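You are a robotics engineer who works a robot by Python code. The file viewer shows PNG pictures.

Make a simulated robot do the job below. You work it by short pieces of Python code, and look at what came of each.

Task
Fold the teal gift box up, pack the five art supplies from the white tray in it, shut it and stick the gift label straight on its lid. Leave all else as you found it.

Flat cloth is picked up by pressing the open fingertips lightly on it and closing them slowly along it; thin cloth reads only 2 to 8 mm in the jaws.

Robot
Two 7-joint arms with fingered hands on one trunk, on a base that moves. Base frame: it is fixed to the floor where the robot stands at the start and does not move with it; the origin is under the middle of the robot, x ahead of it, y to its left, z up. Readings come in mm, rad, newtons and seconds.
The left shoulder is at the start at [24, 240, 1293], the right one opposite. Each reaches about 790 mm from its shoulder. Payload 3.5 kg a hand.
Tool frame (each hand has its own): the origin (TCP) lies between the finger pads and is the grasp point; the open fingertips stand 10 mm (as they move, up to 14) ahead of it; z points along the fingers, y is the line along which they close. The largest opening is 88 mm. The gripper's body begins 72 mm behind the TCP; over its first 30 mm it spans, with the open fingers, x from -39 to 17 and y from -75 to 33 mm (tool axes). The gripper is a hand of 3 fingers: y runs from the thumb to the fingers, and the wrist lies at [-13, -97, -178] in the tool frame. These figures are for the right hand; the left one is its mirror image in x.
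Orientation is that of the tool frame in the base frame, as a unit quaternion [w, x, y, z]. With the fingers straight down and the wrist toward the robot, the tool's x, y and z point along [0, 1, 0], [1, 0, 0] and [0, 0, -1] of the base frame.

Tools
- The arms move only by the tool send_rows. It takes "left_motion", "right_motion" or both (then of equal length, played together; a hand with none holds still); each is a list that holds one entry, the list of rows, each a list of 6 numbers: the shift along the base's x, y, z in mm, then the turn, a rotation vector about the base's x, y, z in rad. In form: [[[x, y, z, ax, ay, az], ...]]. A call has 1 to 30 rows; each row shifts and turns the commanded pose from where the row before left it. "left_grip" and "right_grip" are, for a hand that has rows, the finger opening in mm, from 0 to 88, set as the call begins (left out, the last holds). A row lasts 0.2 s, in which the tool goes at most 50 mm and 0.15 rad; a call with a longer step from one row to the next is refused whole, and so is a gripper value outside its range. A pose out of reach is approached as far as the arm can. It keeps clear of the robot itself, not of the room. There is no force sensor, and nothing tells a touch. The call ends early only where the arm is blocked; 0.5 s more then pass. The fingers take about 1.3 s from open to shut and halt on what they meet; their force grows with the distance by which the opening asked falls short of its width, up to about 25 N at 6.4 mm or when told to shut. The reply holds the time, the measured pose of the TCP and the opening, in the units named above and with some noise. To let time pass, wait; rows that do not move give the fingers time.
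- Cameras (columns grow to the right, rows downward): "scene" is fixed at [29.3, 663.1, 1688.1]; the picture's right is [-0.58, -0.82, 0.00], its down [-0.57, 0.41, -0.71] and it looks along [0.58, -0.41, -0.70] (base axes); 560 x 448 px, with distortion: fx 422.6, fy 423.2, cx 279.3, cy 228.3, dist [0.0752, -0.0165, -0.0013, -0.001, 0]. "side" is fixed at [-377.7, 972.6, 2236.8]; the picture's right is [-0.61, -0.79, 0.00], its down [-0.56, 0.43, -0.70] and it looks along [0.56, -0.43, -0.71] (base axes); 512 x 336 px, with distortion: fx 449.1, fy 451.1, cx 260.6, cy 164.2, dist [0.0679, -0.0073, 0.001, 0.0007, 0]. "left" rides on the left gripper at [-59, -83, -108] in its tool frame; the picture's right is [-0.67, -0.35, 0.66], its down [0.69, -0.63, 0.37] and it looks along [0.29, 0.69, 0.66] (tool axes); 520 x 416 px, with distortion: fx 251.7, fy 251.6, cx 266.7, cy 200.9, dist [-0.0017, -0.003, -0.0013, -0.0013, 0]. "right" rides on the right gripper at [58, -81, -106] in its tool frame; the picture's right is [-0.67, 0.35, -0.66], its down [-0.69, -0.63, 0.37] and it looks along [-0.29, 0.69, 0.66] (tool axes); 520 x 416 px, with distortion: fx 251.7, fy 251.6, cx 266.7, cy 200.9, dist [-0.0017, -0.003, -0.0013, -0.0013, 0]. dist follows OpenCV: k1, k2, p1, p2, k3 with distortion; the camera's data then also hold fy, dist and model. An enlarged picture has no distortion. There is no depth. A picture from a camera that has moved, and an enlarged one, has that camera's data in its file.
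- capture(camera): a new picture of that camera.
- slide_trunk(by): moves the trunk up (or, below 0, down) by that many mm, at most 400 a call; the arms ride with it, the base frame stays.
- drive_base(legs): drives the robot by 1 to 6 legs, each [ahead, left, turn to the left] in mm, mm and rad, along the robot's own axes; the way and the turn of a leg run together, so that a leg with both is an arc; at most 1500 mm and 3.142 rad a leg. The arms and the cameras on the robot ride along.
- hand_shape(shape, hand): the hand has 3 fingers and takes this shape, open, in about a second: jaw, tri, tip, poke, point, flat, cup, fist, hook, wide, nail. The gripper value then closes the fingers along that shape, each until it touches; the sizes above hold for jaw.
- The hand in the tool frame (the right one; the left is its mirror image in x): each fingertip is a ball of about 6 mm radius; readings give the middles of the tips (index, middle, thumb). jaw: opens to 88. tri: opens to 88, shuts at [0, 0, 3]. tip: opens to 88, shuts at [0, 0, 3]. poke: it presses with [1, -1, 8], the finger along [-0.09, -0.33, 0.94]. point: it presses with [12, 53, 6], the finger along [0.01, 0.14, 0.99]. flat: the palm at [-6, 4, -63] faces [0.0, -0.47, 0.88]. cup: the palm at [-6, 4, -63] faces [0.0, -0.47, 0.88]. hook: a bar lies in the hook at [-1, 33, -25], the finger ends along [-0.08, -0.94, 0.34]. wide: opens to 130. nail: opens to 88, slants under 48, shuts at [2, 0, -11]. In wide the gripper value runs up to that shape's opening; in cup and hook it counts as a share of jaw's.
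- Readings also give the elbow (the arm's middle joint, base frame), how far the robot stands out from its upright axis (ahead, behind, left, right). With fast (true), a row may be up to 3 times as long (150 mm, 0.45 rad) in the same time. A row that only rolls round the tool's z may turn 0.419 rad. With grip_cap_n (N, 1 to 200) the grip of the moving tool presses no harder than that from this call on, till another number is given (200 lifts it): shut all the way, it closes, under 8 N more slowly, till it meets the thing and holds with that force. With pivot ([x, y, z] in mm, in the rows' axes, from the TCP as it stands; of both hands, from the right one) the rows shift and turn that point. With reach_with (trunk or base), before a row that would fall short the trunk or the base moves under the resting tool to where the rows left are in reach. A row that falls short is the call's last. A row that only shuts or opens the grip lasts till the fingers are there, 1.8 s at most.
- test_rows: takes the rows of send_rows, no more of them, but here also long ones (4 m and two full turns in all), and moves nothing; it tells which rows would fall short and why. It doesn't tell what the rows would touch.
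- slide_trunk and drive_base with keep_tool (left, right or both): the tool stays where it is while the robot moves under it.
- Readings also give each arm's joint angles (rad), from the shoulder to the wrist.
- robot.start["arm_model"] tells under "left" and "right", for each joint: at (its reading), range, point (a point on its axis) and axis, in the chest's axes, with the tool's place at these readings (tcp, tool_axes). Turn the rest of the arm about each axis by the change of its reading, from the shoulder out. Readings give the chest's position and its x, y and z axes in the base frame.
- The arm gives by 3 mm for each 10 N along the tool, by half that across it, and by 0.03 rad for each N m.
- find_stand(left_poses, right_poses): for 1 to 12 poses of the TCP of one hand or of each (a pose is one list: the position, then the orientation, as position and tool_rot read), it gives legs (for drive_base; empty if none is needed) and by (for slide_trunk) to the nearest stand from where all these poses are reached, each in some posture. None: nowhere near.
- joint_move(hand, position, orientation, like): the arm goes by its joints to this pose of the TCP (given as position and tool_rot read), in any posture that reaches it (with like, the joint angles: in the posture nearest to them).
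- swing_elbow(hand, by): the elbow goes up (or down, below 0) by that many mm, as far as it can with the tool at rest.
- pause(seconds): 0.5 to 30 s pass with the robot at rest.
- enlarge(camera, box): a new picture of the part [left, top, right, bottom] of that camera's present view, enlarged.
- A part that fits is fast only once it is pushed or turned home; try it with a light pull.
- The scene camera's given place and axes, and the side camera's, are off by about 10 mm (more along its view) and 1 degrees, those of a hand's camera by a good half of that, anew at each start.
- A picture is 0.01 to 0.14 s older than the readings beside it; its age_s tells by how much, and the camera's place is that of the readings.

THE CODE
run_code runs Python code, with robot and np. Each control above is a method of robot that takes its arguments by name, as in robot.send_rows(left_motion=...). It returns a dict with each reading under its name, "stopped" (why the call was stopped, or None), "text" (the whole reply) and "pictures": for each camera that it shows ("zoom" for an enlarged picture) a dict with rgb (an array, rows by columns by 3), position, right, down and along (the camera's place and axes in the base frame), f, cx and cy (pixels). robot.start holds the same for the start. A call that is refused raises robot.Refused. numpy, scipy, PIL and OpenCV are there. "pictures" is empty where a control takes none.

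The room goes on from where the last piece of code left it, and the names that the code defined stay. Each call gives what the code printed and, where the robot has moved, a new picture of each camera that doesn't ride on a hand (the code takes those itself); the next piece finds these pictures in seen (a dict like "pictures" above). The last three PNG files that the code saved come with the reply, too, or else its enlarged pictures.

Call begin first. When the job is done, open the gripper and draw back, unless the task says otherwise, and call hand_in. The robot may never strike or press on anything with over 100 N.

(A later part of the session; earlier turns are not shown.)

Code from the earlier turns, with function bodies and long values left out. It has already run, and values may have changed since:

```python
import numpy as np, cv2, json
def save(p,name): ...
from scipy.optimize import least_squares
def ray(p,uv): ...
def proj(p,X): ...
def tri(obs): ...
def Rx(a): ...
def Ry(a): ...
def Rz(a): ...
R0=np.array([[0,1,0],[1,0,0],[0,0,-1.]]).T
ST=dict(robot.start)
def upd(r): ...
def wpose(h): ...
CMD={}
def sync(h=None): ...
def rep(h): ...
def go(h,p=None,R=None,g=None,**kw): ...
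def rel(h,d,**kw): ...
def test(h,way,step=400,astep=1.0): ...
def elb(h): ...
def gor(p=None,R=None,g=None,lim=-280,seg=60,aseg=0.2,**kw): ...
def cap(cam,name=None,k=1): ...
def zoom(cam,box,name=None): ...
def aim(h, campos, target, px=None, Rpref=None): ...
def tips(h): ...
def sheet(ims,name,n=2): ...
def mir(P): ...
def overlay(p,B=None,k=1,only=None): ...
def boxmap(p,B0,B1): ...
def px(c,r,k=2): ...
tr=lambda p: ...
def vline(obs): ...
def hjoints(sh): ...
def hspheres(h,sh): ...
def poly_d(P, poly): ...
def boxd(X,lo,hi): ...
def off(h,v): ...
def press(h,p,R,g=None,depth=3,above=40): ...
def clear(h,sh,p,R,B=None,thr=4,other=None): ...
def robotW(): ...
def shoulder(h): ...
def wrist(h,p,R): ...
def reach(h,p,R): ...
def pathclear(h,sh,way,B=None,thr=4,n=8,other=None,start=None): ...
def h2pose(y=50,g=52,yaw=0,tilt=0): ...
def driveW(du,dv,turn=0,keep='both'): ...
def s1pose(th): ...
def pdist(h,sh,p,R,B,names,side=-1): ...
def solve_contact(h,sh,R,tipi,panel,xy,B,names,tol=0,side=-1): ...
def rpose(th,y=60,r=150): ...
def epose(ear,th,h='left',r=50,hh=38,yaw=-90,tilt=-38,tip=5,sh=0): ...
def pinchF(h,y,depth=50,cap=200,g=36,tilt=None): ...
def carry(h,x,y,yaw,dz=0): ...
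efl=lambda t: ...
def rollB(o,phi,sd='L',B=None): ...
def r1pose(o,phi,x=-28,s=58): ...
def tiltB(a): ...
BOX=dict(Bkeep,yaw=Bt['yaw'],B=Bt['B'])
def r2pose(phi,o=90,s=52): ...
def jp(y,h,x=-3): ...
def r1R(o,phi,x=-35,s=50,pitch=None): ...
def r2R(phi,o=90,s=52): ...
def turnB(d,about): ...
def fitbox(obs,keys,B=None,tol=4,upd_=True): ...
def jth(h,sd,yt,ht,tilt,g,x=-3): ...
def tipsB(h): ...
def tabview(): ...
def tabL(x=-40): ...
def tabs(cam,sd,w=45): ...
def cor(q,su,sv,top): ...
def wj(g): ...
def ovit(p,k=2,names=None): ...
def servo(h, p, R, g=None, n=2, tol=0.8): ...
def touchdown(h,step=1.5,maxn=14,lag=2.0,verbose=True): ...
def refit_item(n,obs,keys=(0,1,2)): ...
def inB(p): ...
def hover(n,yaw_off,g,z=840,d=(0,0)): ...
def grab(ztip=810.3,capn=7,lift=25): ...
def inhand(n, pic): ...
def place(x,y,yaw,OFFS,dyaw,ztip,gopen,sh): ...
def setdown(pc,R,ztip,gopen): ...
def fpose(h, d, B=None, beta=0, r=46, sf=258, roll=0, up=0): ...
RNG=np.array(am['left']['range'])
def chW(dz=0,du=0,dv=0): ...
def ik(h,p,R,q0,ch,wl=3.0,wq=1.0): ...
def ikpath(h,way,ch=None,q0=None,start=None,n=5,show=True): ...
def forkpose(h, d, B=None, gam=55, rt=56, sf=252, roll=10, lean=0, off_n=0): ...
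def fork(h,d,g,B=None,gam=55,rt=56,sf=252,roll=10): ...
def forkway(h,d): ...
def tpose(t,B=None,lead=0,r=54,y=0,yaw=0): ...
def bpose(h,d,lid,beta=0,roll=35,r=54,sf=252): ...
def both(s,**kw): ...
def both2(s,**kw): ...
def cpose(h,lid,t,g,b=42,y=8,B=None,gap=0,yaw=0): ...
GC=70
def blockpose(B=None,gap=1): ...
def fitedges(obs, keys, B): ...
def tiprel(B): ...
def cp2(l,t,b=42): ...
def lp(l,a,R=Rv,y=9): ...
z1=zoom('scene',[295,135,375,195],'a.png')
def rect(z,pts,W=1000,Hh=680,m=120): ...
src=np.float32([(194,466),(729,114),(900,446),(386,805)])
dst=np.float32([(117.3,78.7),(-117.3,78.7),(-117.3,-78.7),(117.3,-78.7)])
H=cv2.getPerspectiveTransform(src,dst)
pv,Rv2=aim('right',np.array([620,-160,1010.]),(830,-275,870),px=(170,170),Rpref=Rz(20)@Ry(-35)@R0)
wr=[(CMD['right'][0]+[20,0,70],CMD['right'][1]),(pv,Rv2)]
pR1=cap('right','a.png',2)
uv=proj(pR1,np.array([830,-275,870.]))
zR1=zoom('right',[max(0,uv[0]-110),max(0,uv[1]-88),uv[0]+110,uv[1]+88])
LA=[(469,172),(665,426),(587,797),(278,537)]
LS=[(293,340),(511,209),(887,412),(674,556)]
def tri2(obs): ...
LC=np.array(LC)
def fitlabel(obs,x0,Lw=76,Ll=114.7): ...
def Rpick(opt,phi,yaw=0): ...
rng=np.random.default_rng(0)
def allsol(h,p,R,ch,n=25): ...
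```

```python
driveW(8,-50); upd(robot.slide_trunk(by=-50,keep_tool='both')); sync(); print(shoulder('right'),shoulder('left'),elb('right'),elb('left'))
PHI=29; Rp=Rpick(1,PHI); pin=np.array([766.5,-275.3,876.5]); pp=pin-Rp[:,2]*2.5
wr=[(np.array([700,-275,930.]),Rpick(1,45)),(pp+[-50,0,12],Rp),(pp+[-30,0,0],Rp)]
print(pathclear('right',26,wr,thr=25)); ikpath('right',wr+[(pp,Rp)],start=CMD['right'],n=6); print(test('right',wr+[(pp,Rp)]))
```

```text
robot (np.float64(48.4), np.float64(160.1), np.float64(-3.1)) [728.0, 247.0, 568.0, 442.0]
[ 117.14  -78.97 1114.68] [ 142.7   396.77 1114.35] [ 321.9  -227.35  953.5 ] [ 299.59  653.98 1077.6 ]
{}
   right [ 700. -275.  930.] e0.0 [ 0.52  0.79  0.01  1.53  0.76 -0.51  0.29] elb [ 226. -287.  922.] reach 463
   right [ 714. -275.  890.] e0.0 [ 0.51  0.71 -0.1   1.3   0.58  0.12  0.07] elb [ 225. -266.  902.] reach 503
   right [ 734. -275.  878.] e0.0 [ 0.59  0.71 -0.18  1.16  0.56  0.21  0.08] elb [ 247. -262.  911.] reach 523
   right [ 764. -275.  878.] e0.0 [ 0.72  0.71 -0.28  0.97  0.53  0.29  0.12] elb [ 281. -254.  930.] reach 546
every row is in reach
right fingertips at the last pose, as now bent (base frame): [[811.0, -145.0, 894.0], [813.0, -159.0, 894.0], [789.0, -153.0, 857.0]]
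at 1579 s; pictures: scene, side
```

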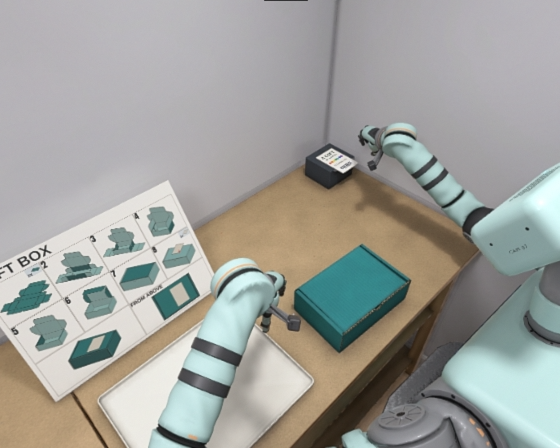

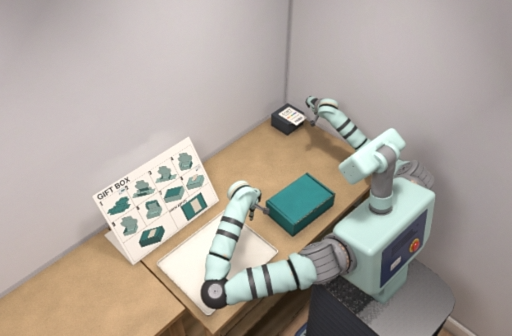

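```python
wr=[(np.array([722,-277,935.]),Rpick(1,48)),(pp+[-40,0,25],Rp),(pp+[-36,0,0],Rp)]
for w in wr: gor(*w,g=26,seg=30,aseg=0.12,lim=-290)
upd(robot.pause(seconds=0.5))
pR=cap('right'); 
def ovlabel(p,x,k=2,Lw=76,Ll=114.7,im=None):
    Q=np.array([(Ll/2,Lw/2,0),(Ll/2,-Lw/2,0),(-Ll/2,-Lw/2,0),(-Ll/2,Lw/2,0)]); X=Q@(Rz(x[3])@Ry(x[4])@Rx(x[5])).T+x[:3]
    im=np.ascontiguousarray(cv2.resize(p['rgb'],None,fx=k,fy=k,interpolation=cv2.INTER_CUBIC)) if im is None else im
    uv=proj(p,X)
    for i in range(4): cv2.line(im,tuple(int(round(t*16)) for t in (uv[i]+.5)*k-.5),tuple(int(round(t*16)) for t in (uv[(i+1)%4]+.5)*k-.5),(255,0,255),1,cv2.LINE_AA,4)
    return im
XL=np.array([811.5,-275.3,875.3,0,0,0])
save(ovlabel(pR,XL),'a.png')
z=zoom('scene',[295,120,465,256]); save(ovlabel(z,XL),'b.png'); print(tips('right'))
```

```text
right: p=[ 723.51 -277.4   932.7 ] err=[ 1.51 -0.4  -2.3 ] rot=[ 0.22  0.07 -0.05] w=26.6 elbow=[ 247.98 -280.45  933.7 ] q=[0.628, 0.777, -0.003, 1.431, 0.845, -0.593, 0.223]
right: p=[ 724.54 -274.12  901.9 ] err=[ 0.23  1.18 -0.81] rot=[-0.04 -0.06  0.02] w=26.6 elbow=[ 233.91 -268.29  912.8 ] q=[0.548, 0.724, -0.112, 1.286, 0.709, 0.096, -0.026]
right: p=[ 730.03 -274.58  876.  ] err=[ 1.72  0.72 -1.71] rot=[-0.04 -0.06  0.02] w=26.6 elbow=[ 239.21 -264.88  912.8 ] q=[0.572, 0.724, -0.19, 1.189, 0.675, 0.211, -0.026]
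[[ 741.24 -269.98  890.88]
 [ 741.45 -284.28  890.24]
 [ 721.92 -275.08  858.17]]
at 1587 s; pictures: scene, side, a.png, b.png
```

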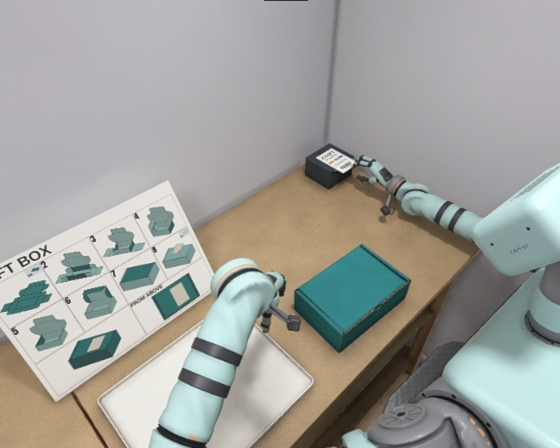

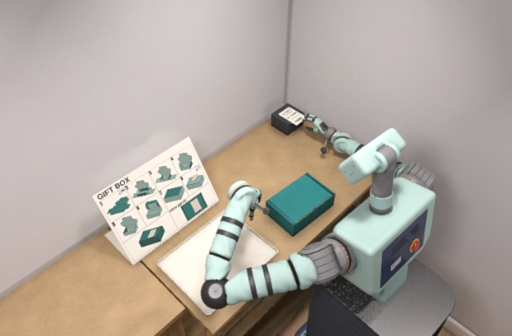

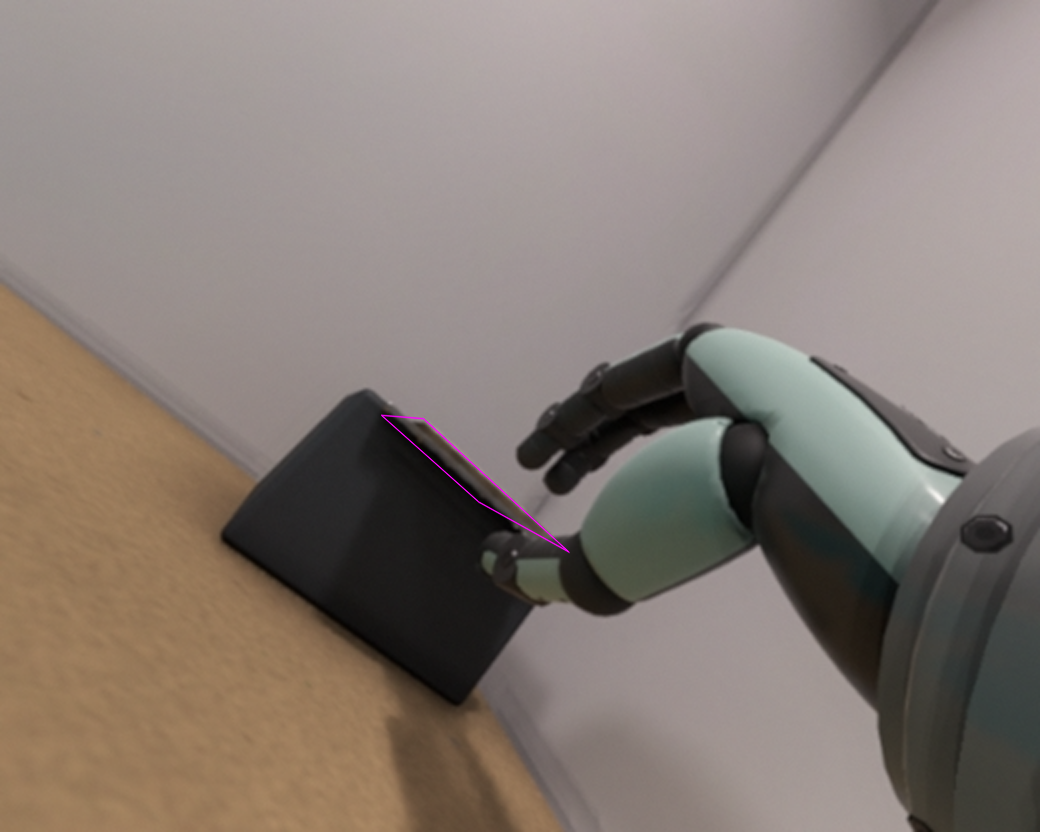

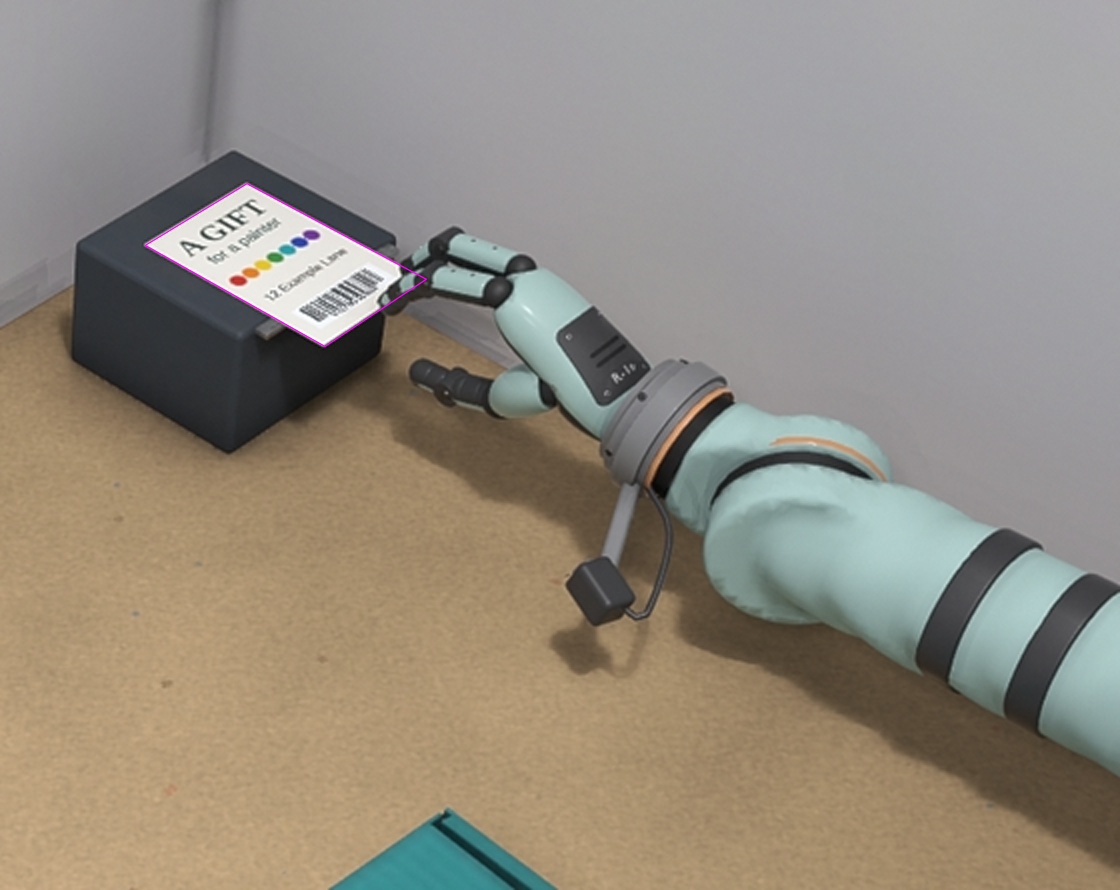

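```python
zR0=zoom('right',[160,170,330,306]); save(ovlabel(zR0,XL),'a.png')
pin=np.array([767.5,-275.3,875.8]); pp=pin-Rp[:,2]*2.5
go('right',pp-[6,0,0],Rp,step=12,quiet=True); servo('right',pp,Rp)
zR=zoom('right',[180,170,350,306]); save(ovlabel(zR,XL),'b.png')
z=zoom('scene',[315,130,395,194]); save(ovlabel(z,XL),'c.png'); print(tips('right'))
```

```text
servo right [ 764.5 -274.   876.6] [-0.9  1.3 -0.4]
[[ 776.04 -268.91  891.88]
 [ 776.25 -283.21  891.24]
 [ 756.71 -274.01  859.17]]
at 1592 s; pictures: scene, side, a.png, b.png, c.png
```

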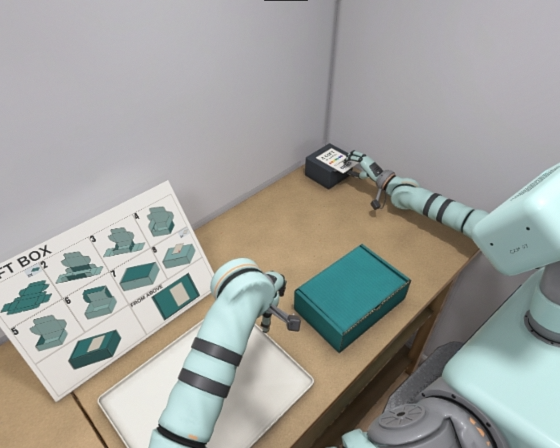

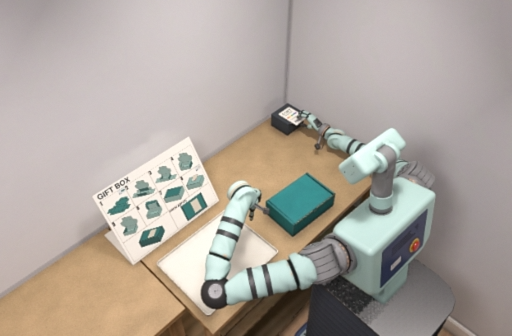

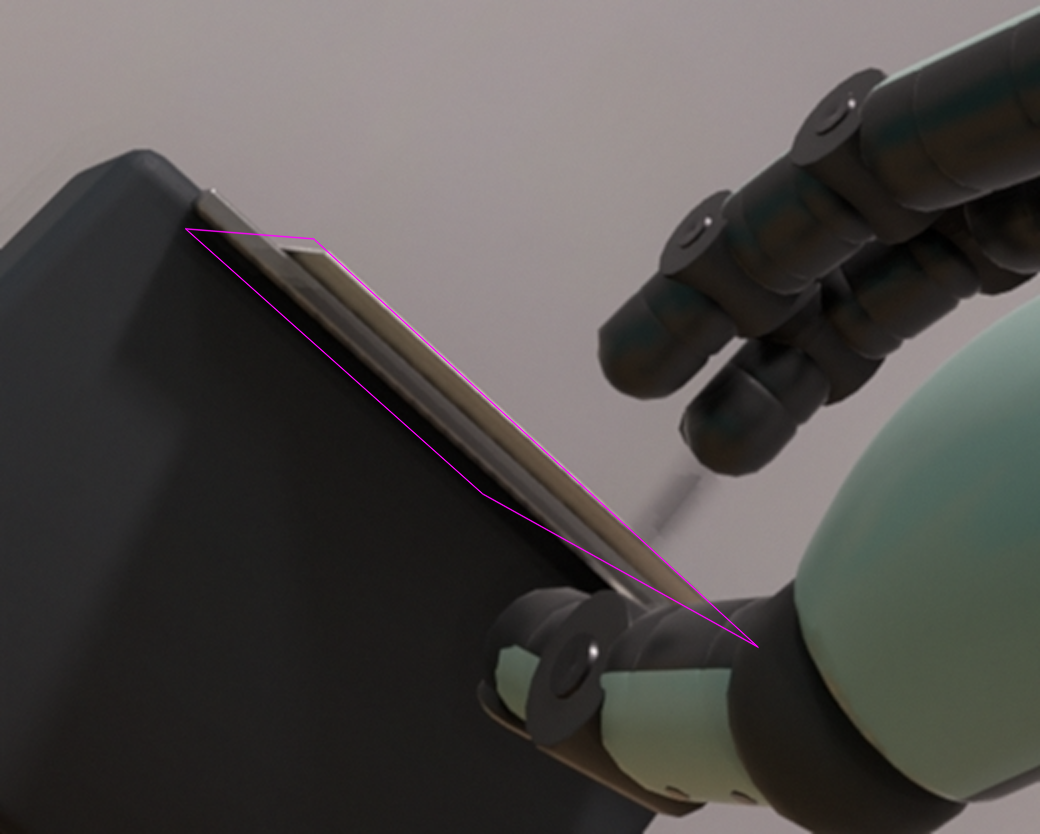

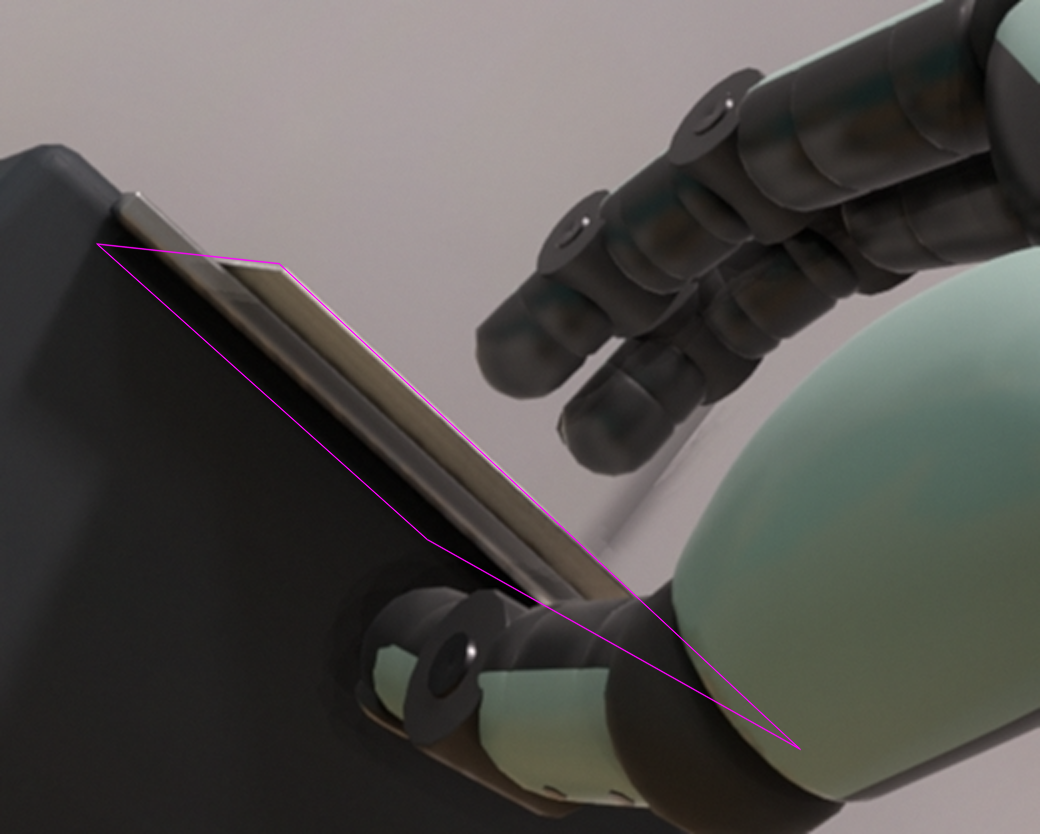

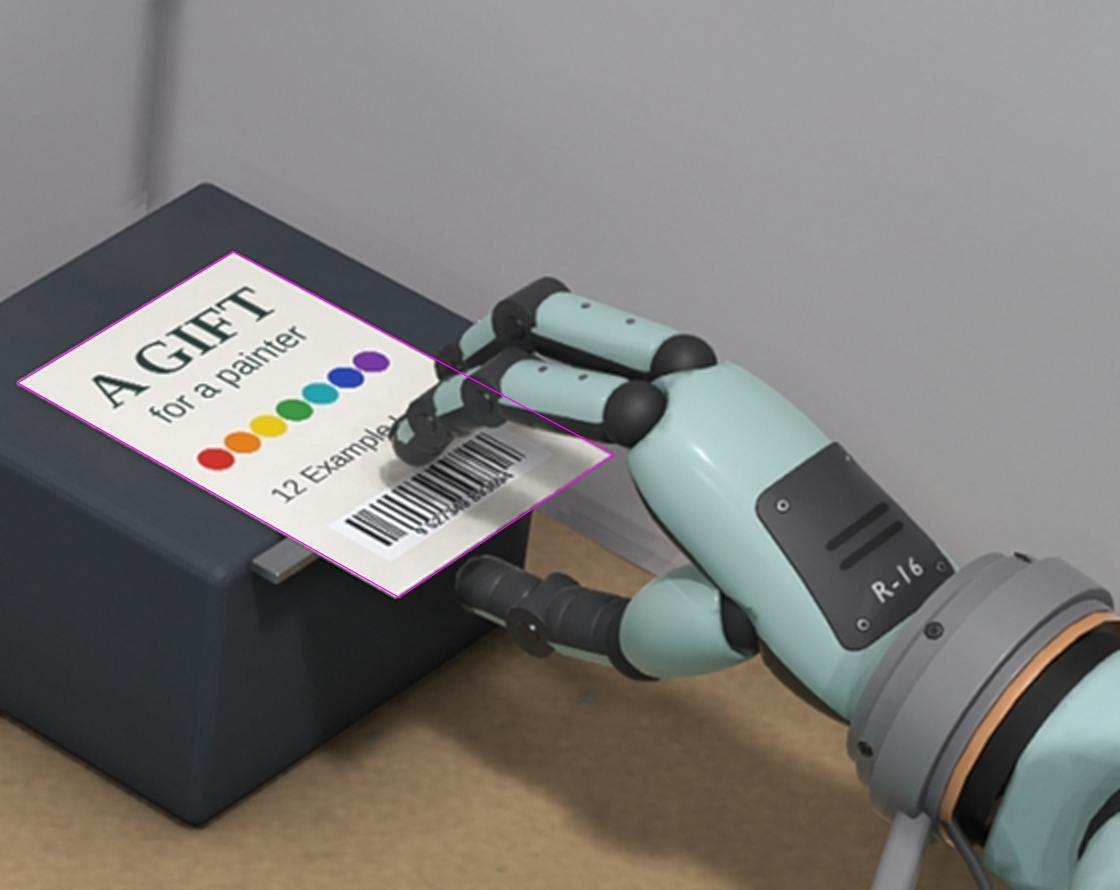

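```python
rel('right',[1,0,0],quiet=True)
go('right',g=0,cap=7); upd(robot.pause(seconds=0.5)); print(ST['right_fingertips'],tips('right'))
zR=zoom('right',[180,170,350,306]); save(ovlabel(zR,XL),'b.png')
z=zoom('scene',[315,130,395,194]); save(ovlabel(z,XL),'c.png')
```

```text
right: p=[ 765.28 -274.5   878.7 ] err=[0.71 0.4  1.56] rot=[-0.24 -0.23  0.  ] w=0.0 elbow=[ 282.83 -257.92  936.2 ] q=[0.731, 0.733, -0.326, 0.974, 0.639, 0.311, 0.035]
[[3.8, 3.0, 4.0], [-10.4, 3.5, 3.2], [0.8, -7.3, 1.0]] [[ 770.22 -270.68  879.41]
 [ 769.79 -284.88  880.27]
 [ 762.66 -273.72  871.81]]
at 1595 s; pictures: scene, side, b.png, c.png
```

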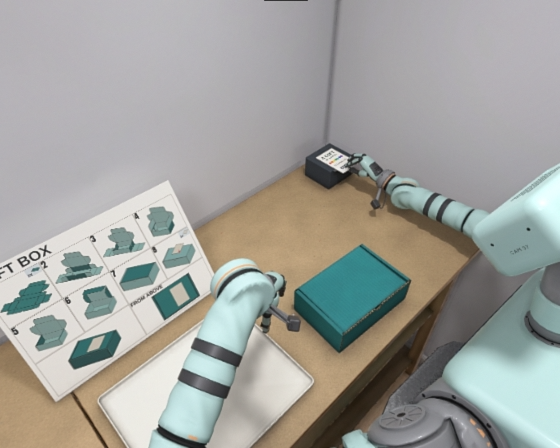

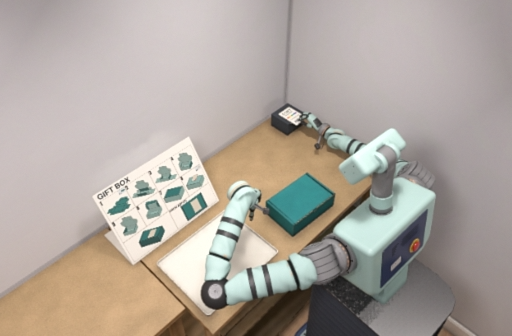

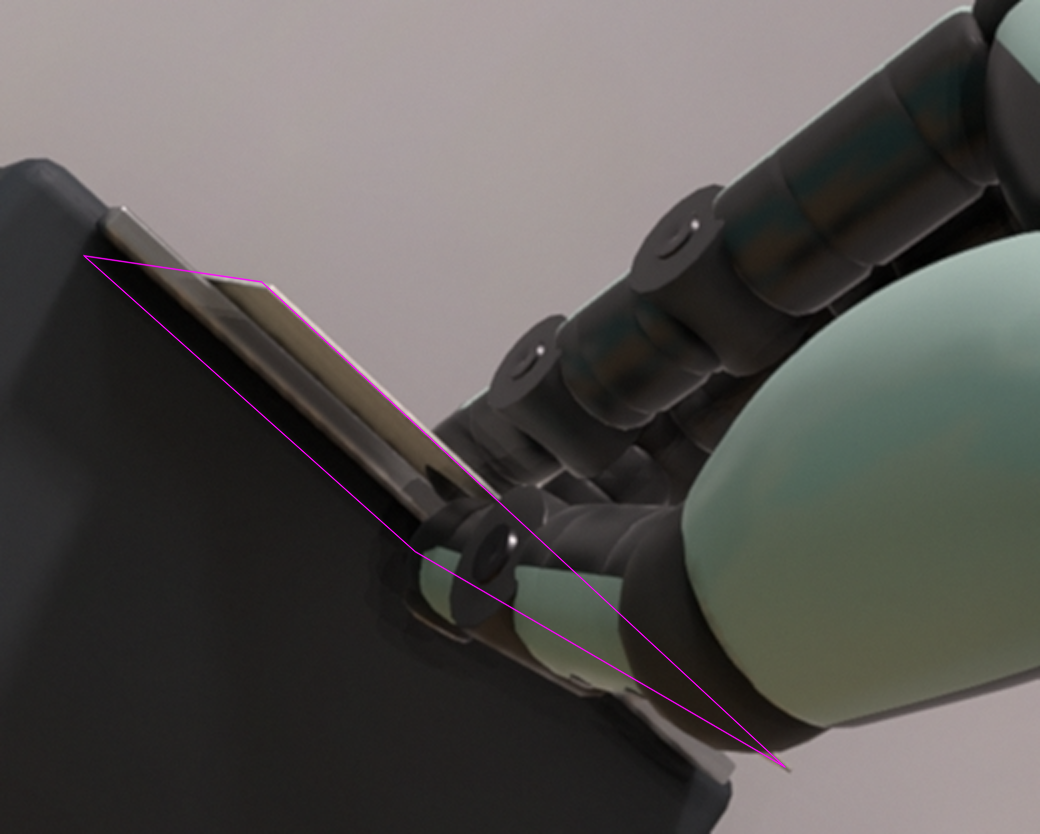

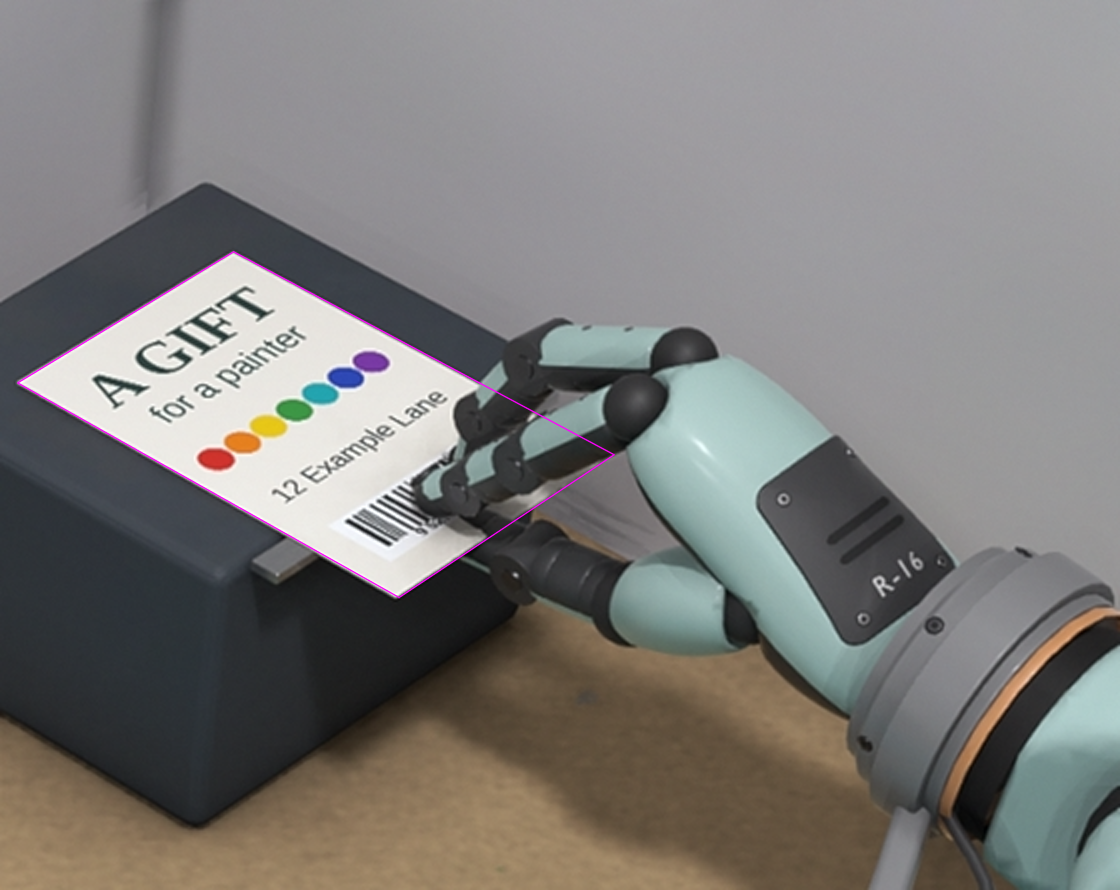

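```python
rel('right',[0.5,0,12],step=3); upd(robot.pause(seconds=0.5)); print(ST['right_fingertips'])
zR=zoom('right',[150,150,370,326]); save(ovlabel(zR,XL),'b.png')
z=zoom('scene',[305,125,395,197]); save(ovlabel(z,XL),'c.png')
```

```text
right: p=[ 765.14 -274.78  889.6 ] err=[0.07 0.12 0.46] rot=[-0.04 -0.06  0.02] w=0.0 elbow=[ 276.65 -259.88  932.  ] q=[0.723, 0.738, -0.295, 1.018, 0.654, 0.26, 0.033]
[[4.8, 1.8, 3.8], [-10.2, 3.1, 2.6], [0.8, -7.3, 1.0]]
at 1596 s; pictures: scene, side, b.png, c.png
```

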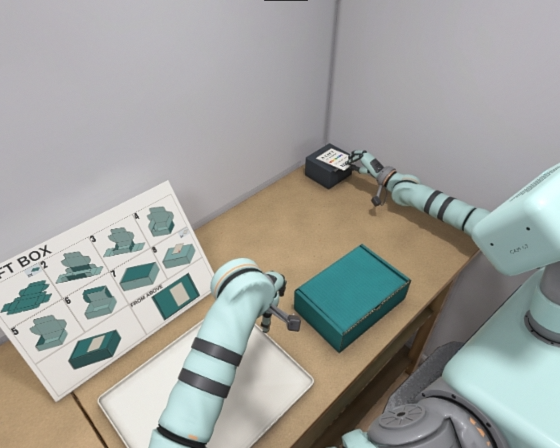

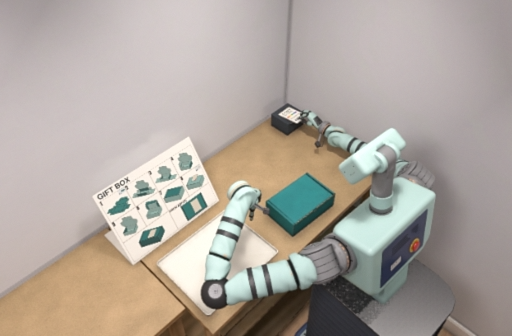

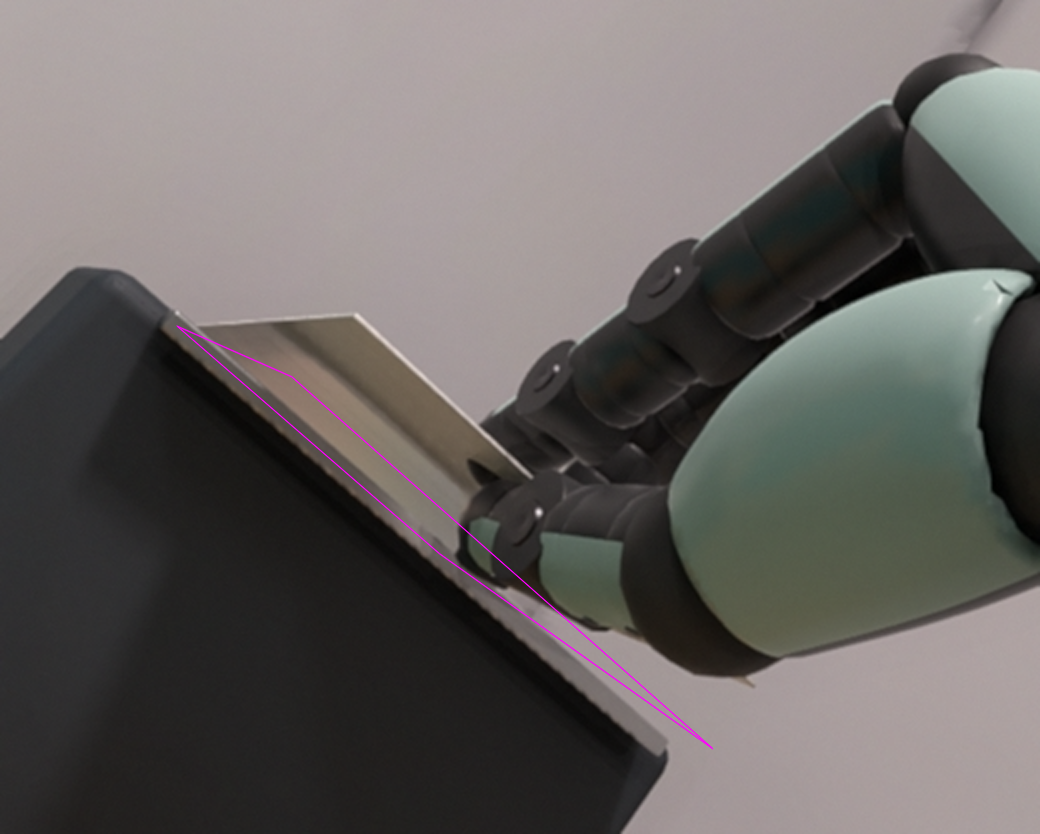

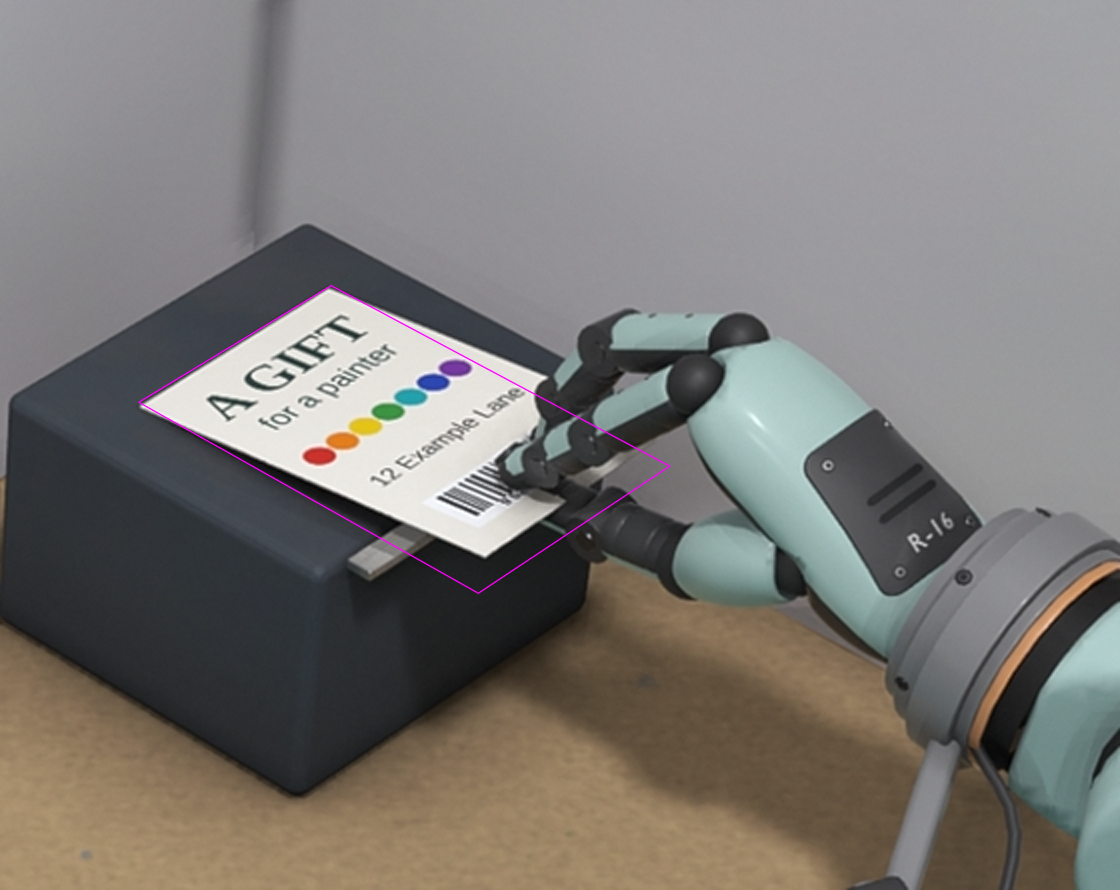

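```python
ims=[]
for du,dz in((2,14),(4,14),(4,14),(0,14)):
    rel('right',[du,0,dz],step=4,quiet=True); upd(robot.pause(seconds=0.5)); print(ST['right_fingertips'])
    ims.append(zoom('scene',[305,110,405,190])['rgb'])
sheet(ims,'a.png',2); rep('right')
zR=zoom('right',[110,130,390,354]); save(cv2.resize(zR['rgb'],None,fx=2,fy=2,interpolation=cv2.INTER_CUBIC),'b.png')
```

```text
[[5.0, 0.5, 2.8], [-10.4, 3.0, 4.2], [-0.6, -7.4, 2.5]]
[[5.0, 0.5, 2.8], [-9.8, 3.4, 4.2], [-1.1, -7.4, 2.0]]
[[5.8, 2.5, 3.3], [-8.7, 3.1, 3.7], [0.4, -5.2, 1.6]]
[[5.8, 2.5, 3.3], [-8.7, 3.1, 3.7], [1.2, -5.8, 2.0]]
right: p=[ 773.75 -275.33  945.1 ] err=[-1.31 -0.43 -0.04] rot=[-0.12 -0.12 -0.03] w=0.0 elbow=[ 284.73 -264.5   946.7 ] q=[0.756, 0.763, -0.208, 1.119, 0.702, 0.073, 0.059]
at 1603 s; pictures: scene, side, a.png, b.png
```

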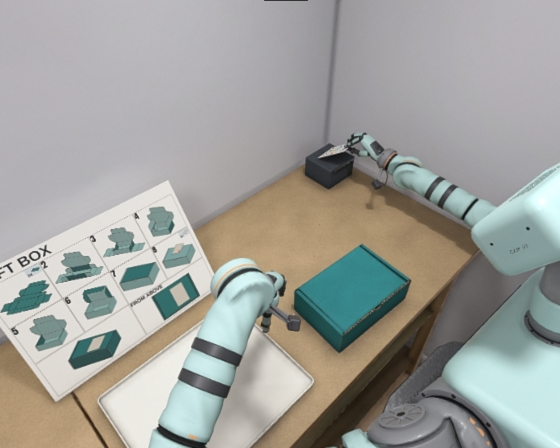

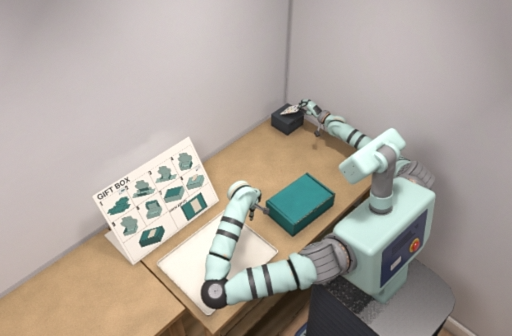

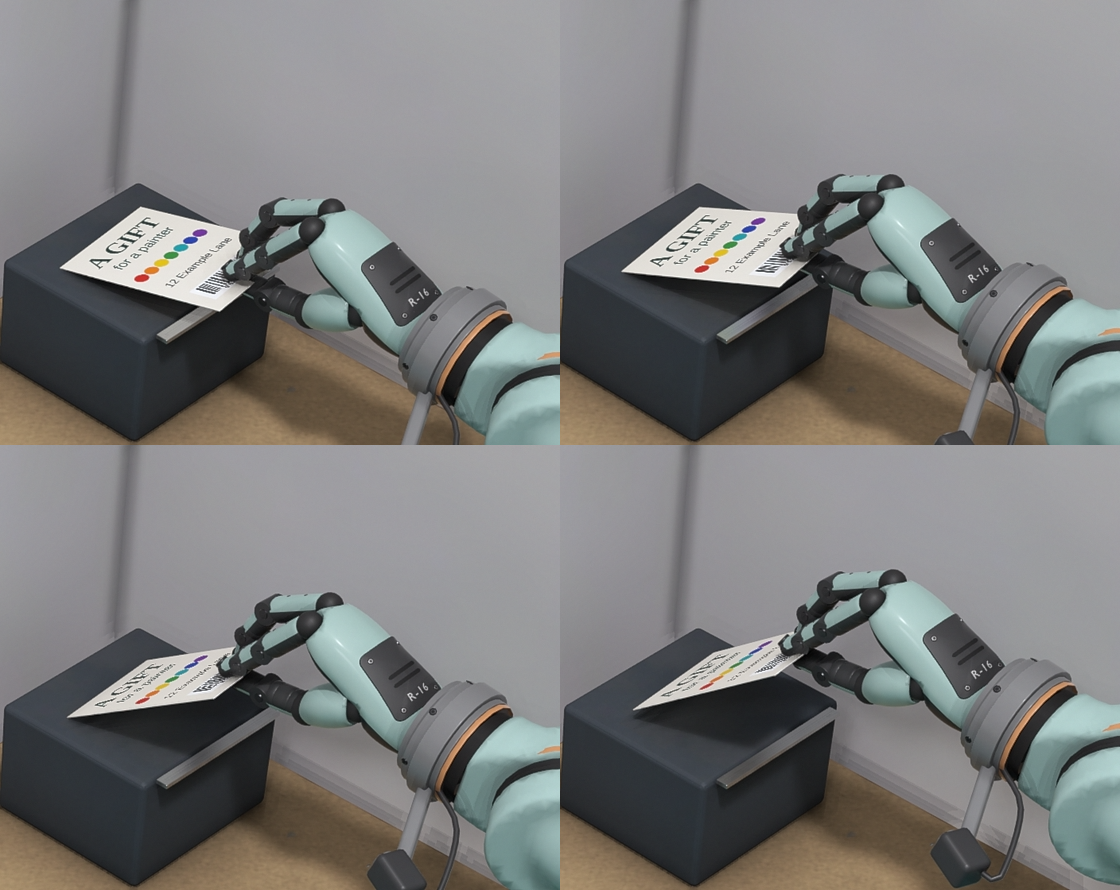

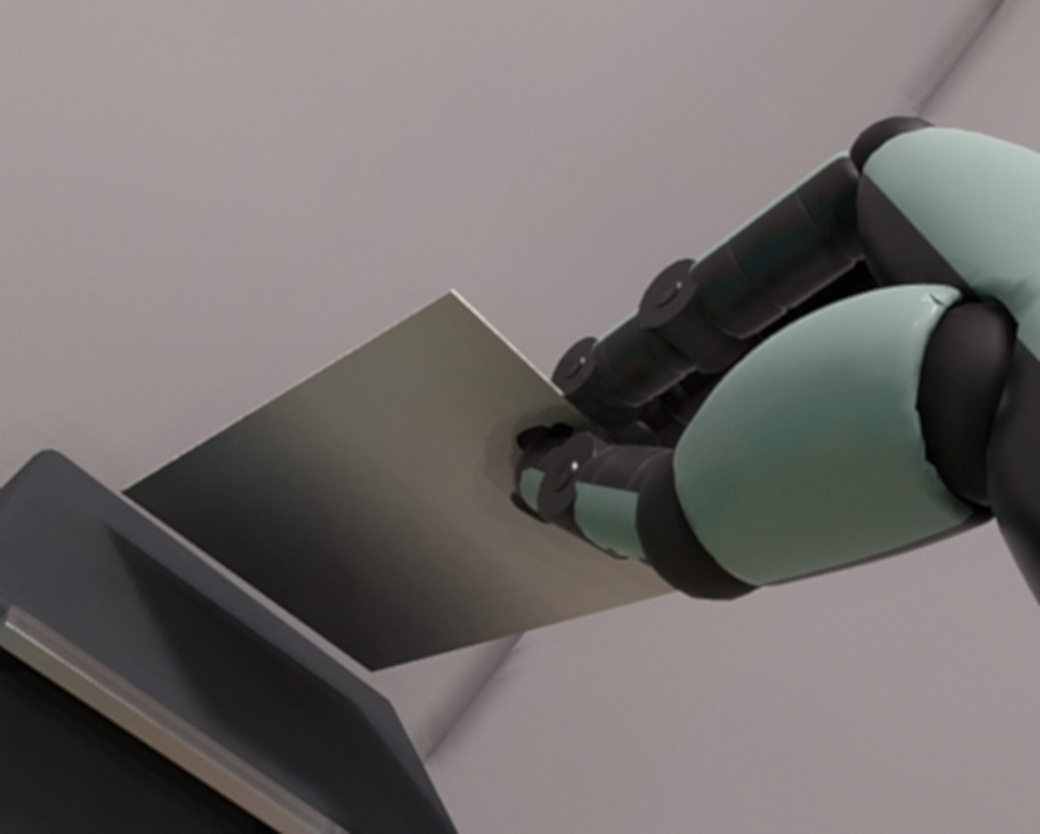

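```python
LQ=np.array([(57.35,38,0),(57.35,-38,0),(-57.35,-38,0),(-57.35,38,0)])
def LX(x): return LQ@(Rz(x[3])@Ry(x[4])@Rx(x[5])).T+x[:3]
def fitlab(obs,x0,prior=None):
    def f(x):
        X=LX(x); r=[]
        for p,i,uv in obs:
            if isinstance(i,int): r+=list(proj(p,X[i])-np.array(uv))
            else:
                A,C=proj(p,X[i[0]]),proj(p,X[i[1]]); d=(C-A)/np.linalg.norm(C-A); e=np.array(uv)-A; r.append(d[0]*e[1]-d[1]*e[0])
        if prior: r+=list(prior(x))
        return np.array(r)
    s=least_squares(f,x0); print(s.x.round(1),s.fun.round(1)); return s.x
xl=fitlab([(zR,3,px(453,292)),(zR,0,px(123,492)),(zR,1,px(372,670)),(zR,(1,2),px(672,593)),(zR,(2,3),px(562,395))],[812,-275,920,0,30,0])
def intool(x):
    p,R=wpose('right'); RL=Rz(x[3])@Ry(x[4])@Rx(x[5]); return R.T@(x[:3]-p),R.T@RL
lt,lR=intool(xl); print(lt.round(1),lR.round(3))
RLb=Rz(BOX['yaw'])@Ry(15); Rt=RLb@lR.T; pt=np.array([455,62,935.])-Rt@lt
w1=[(np.array([770,-260,985.]),Rp),(np.array([740,-110,990.]),Rp)]
o=ikpath('right',w1,start=CMD['right']); print(test('right',w1))
ch=chW(0,-90,-40); st=(w1[-1][0]+[-90,-40,0],Rp)
ikpath('right',[(np.array([540,-20,985.]),Rz(-2)@Rpick(1,22)),(pt,Rt),(pt-[0,0,45],Rt)],ch,q0=o[-1][0],start=st); print(pt)
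```

```text
[ 812.6 -275.2  916.5    3.2   35.2   -0.9] [ 0.1  0.1 -0.2 -0.3  0.3  0.3  0.2  0.1]
[ 0.2 -6.3 47.8] [[ 0.05  1.    0.05]
 [-0.11 -0.04  0.99]
 [ 0.99 -0.05  0.11]]
   right [ 770. -260.  985.] e0.0 [ 0.74  0.7  -0.06  1.26  0.69 -0.13  0.07] elb [ 285. -256.  936.] reach 508
   right [ 740. -110.  990.] e0.0 [ 0.68  0.16  0.16  1.64  0.27 -0.49  0.09] elb [ 280. -116.  863.] reach 443
every row is in reach
right fingertips at the last pose, as now bent (base frame): [[752.0, 15.0, 990.0], [755.0, 0.0, 990.0], [747.0, 9.0, 984.0]]
   right [540. -20. 985.] e0.0 [ 0.39  0.03 -0.27  2.   -0.67 -0.59  0.89] elb [ 105. -116.  821.] reach 365
   right [409.  67. 948.] e0.0 [ 0.18  0.09 -0.82  1.99 -1.59 -1.06  1.82] elb [  32. -125.  809.] reach 369
   right [409.  67. 903.] e0.0 [ 0.17  0.12 -0.84  1.85 -1.67 -1.15  2.03] elb [  28. -132.  809.] reach 399
[408.98  67.3  948.45]
at 1603 s; pictures: scene, side
```

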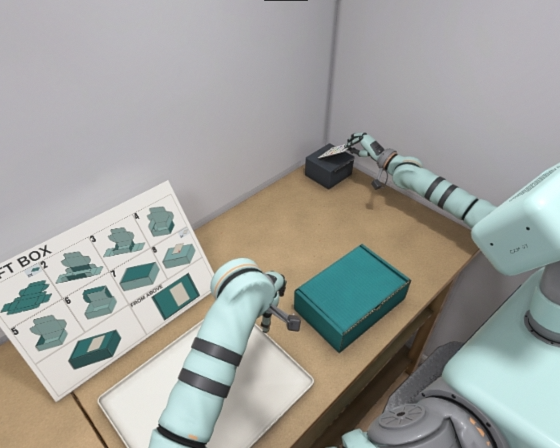

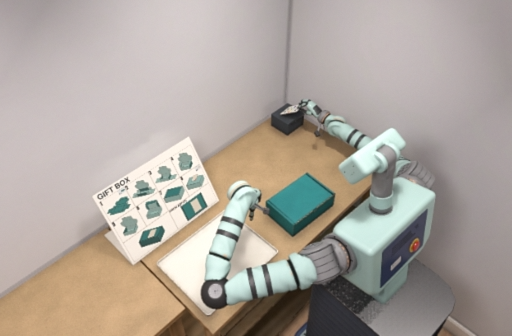

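```python
for w in w1: gor(*w,step=20,seg=50,lim=-290)
driveW(-90,-35,keep=None); rep('right'); rep('left')
zR=zoom('right',[110,130,390,354]); save(cv2.resize(zR['rgb'],None,fx=2,fy=2,interpolation=cv2.INTER_CUBIC),'b.png')
```

```text
right: p=[ 771.23 -259.34  986.  ] err=[1.23 0.66 1.  ] rot=[-0.13 -0.05  0.16] w=0.0 elbow=[ 285.96 -254.16  938.  ] q=[0.744, 0.7, -0.051, 1.265, 0.688, -0.143, 0.065]
right: p=[ 742.62 -108.81  989.9 ] err=[ 2.62  1.19 -0.1 ] rot=[-0.18 -0.05 -0.06] w=0.0 elbow=[ 279.69 -115.37  864.9 ] q=[0.688, 0.154, 0.168, 1.634, 0.278, -0.489, 0.079]
robot (np.float64(-41.0), np.float64(130.2), np.float64(-2.9)) [721.0, 251.0, 575.0, 312.0]
right: p=[ 652.29 -140.88  989.3 ] err=[0. 0. 0.] rot=[0. 0. 0.] w=0.0 elbow=[ 190.87 -150.71  866.5 ] q=[0.688, 0.154, 0.168, 1.634, 0.278, -0.489, 0.079]
left: p=[ 378.57  298.56 1017.  ] err=[0. 0. 0.] rot=[0. 0. 0.] w=67.3 elbow=[ 210.14  619.15 1079.9 ] q=[0.881, 1.292, -0.264, 2.274, 2.107, -1.593, 0.588]
at 1610 s; pictures: scene, side, b.png
```

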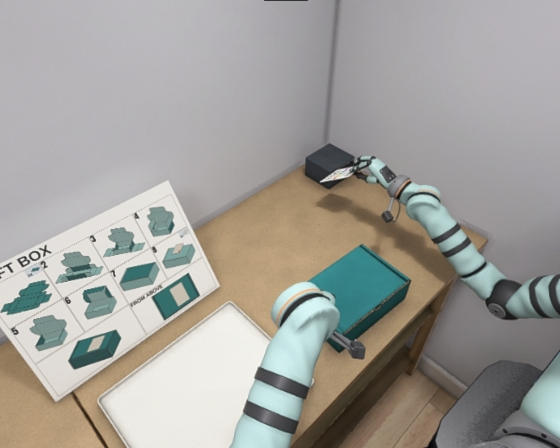

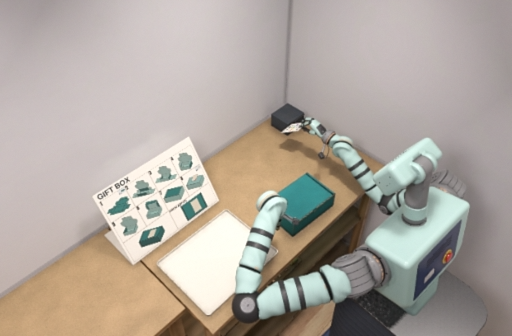

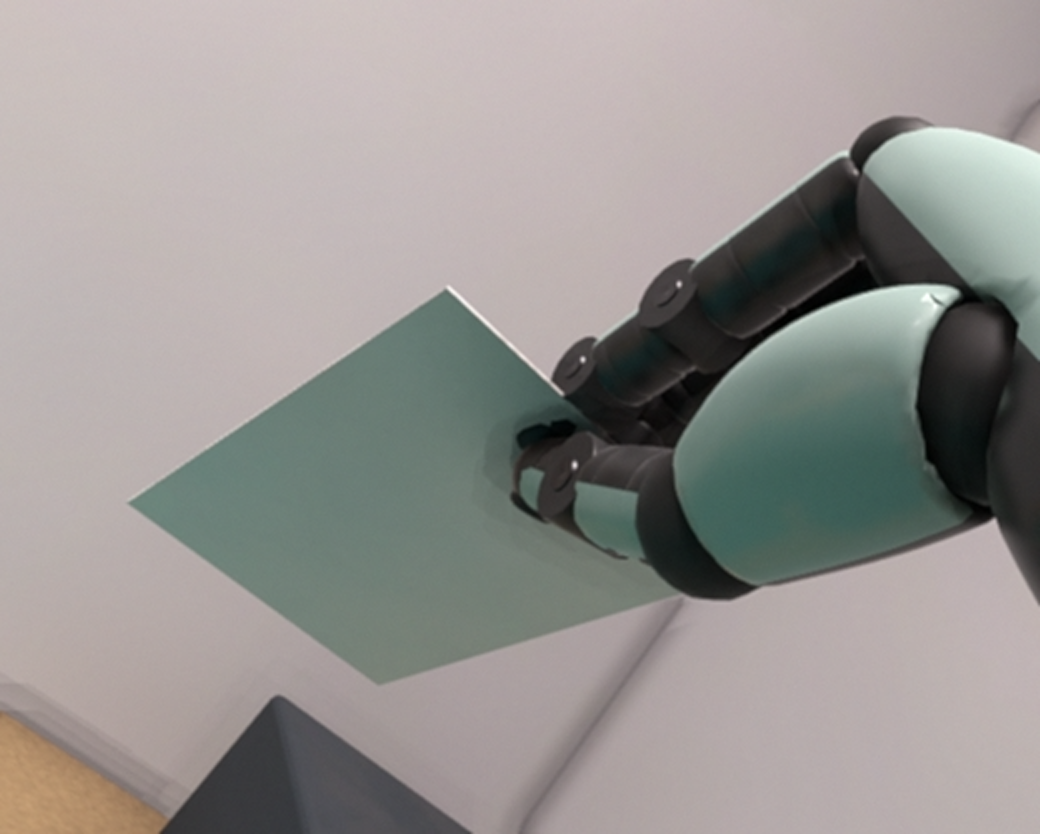

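```python
GH=40
Rh=Rz(BOX['yaw']-85)@R0
ph=np.array([500,125,985.])
print(pathclear('left',GC,[(ph,Rh)],thr=10)); go('left',ph,Rh,g=GH,cap=7)
upd(robot.pause(seconds=0.5)); pL=cap('left'); 
xl=fitlab([(zR,3,px(447,289)),(zR,0,px(128,502)),(zR,1,px(380,685)),(zR,(1,2),px(680,594)),(zR,(2,3),px(560,396))],[690,-141,960,0,35,0])
lt,lR=intool(xl); print(lt.round(1),lR.round(3))
RLb=Rz(BOX['yaw'])@Ry(28); Rt=RLb@lR.T; pt=np.array([463,62,932.])-Rt@lt
w2=[(np.array([470,-90,985.]),Rz(-2)@Rpick(1,25)),(pt+[0,0,10],Rt)]
print(pt,pathclear('right',0,w2,thr=10,other=(GH,)+CMD['left'])); print(test('right',w2))
save(overlay(pL,k=2,only=['lid','F','sL','sR','oL']),'a.png')
zL=zoom('left',[250,40,520,330]); save(cv2.resize(zL['rgb'],None,fx=2,fy=2,interpolation=cv2.INTER_CUBIC),'b.png')
```

```text
{}
left: p=[498.72 123.91 986.3 ] err=[-1.28 -1.09  1.3 ] rot=[ 0.13  0.22 -0.14] w=40.2 elbow=[ 338.06  426.97 1051.1 ] q=[1.342, 0.592, -0.634, 1.47, 2.068, -1.773, 0.049]
[ 690.3 -142.5  959.8    1.2   36.1   -0.8] [-0.2  0.1  0.2  0.2 -0.3 -0.2 -0.2 -0.3]
[-0.2 -6.9 46.7] [[ 0.02  1.    0.02]
 [-0.12 -0.02  0.99]
 [ 0.99 -0.02  0.12]]
[422.01  65.84 955.04] {}
every row is in reach
right fingertips at the last pose, as now bent (base frame): [[411.0, 136.0, 966.0], [411.0, 121.0, 967.0], [406.0, 131.0, 959.0]]
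at 1613 s; pictures: scene, side, a.png, b.png
```

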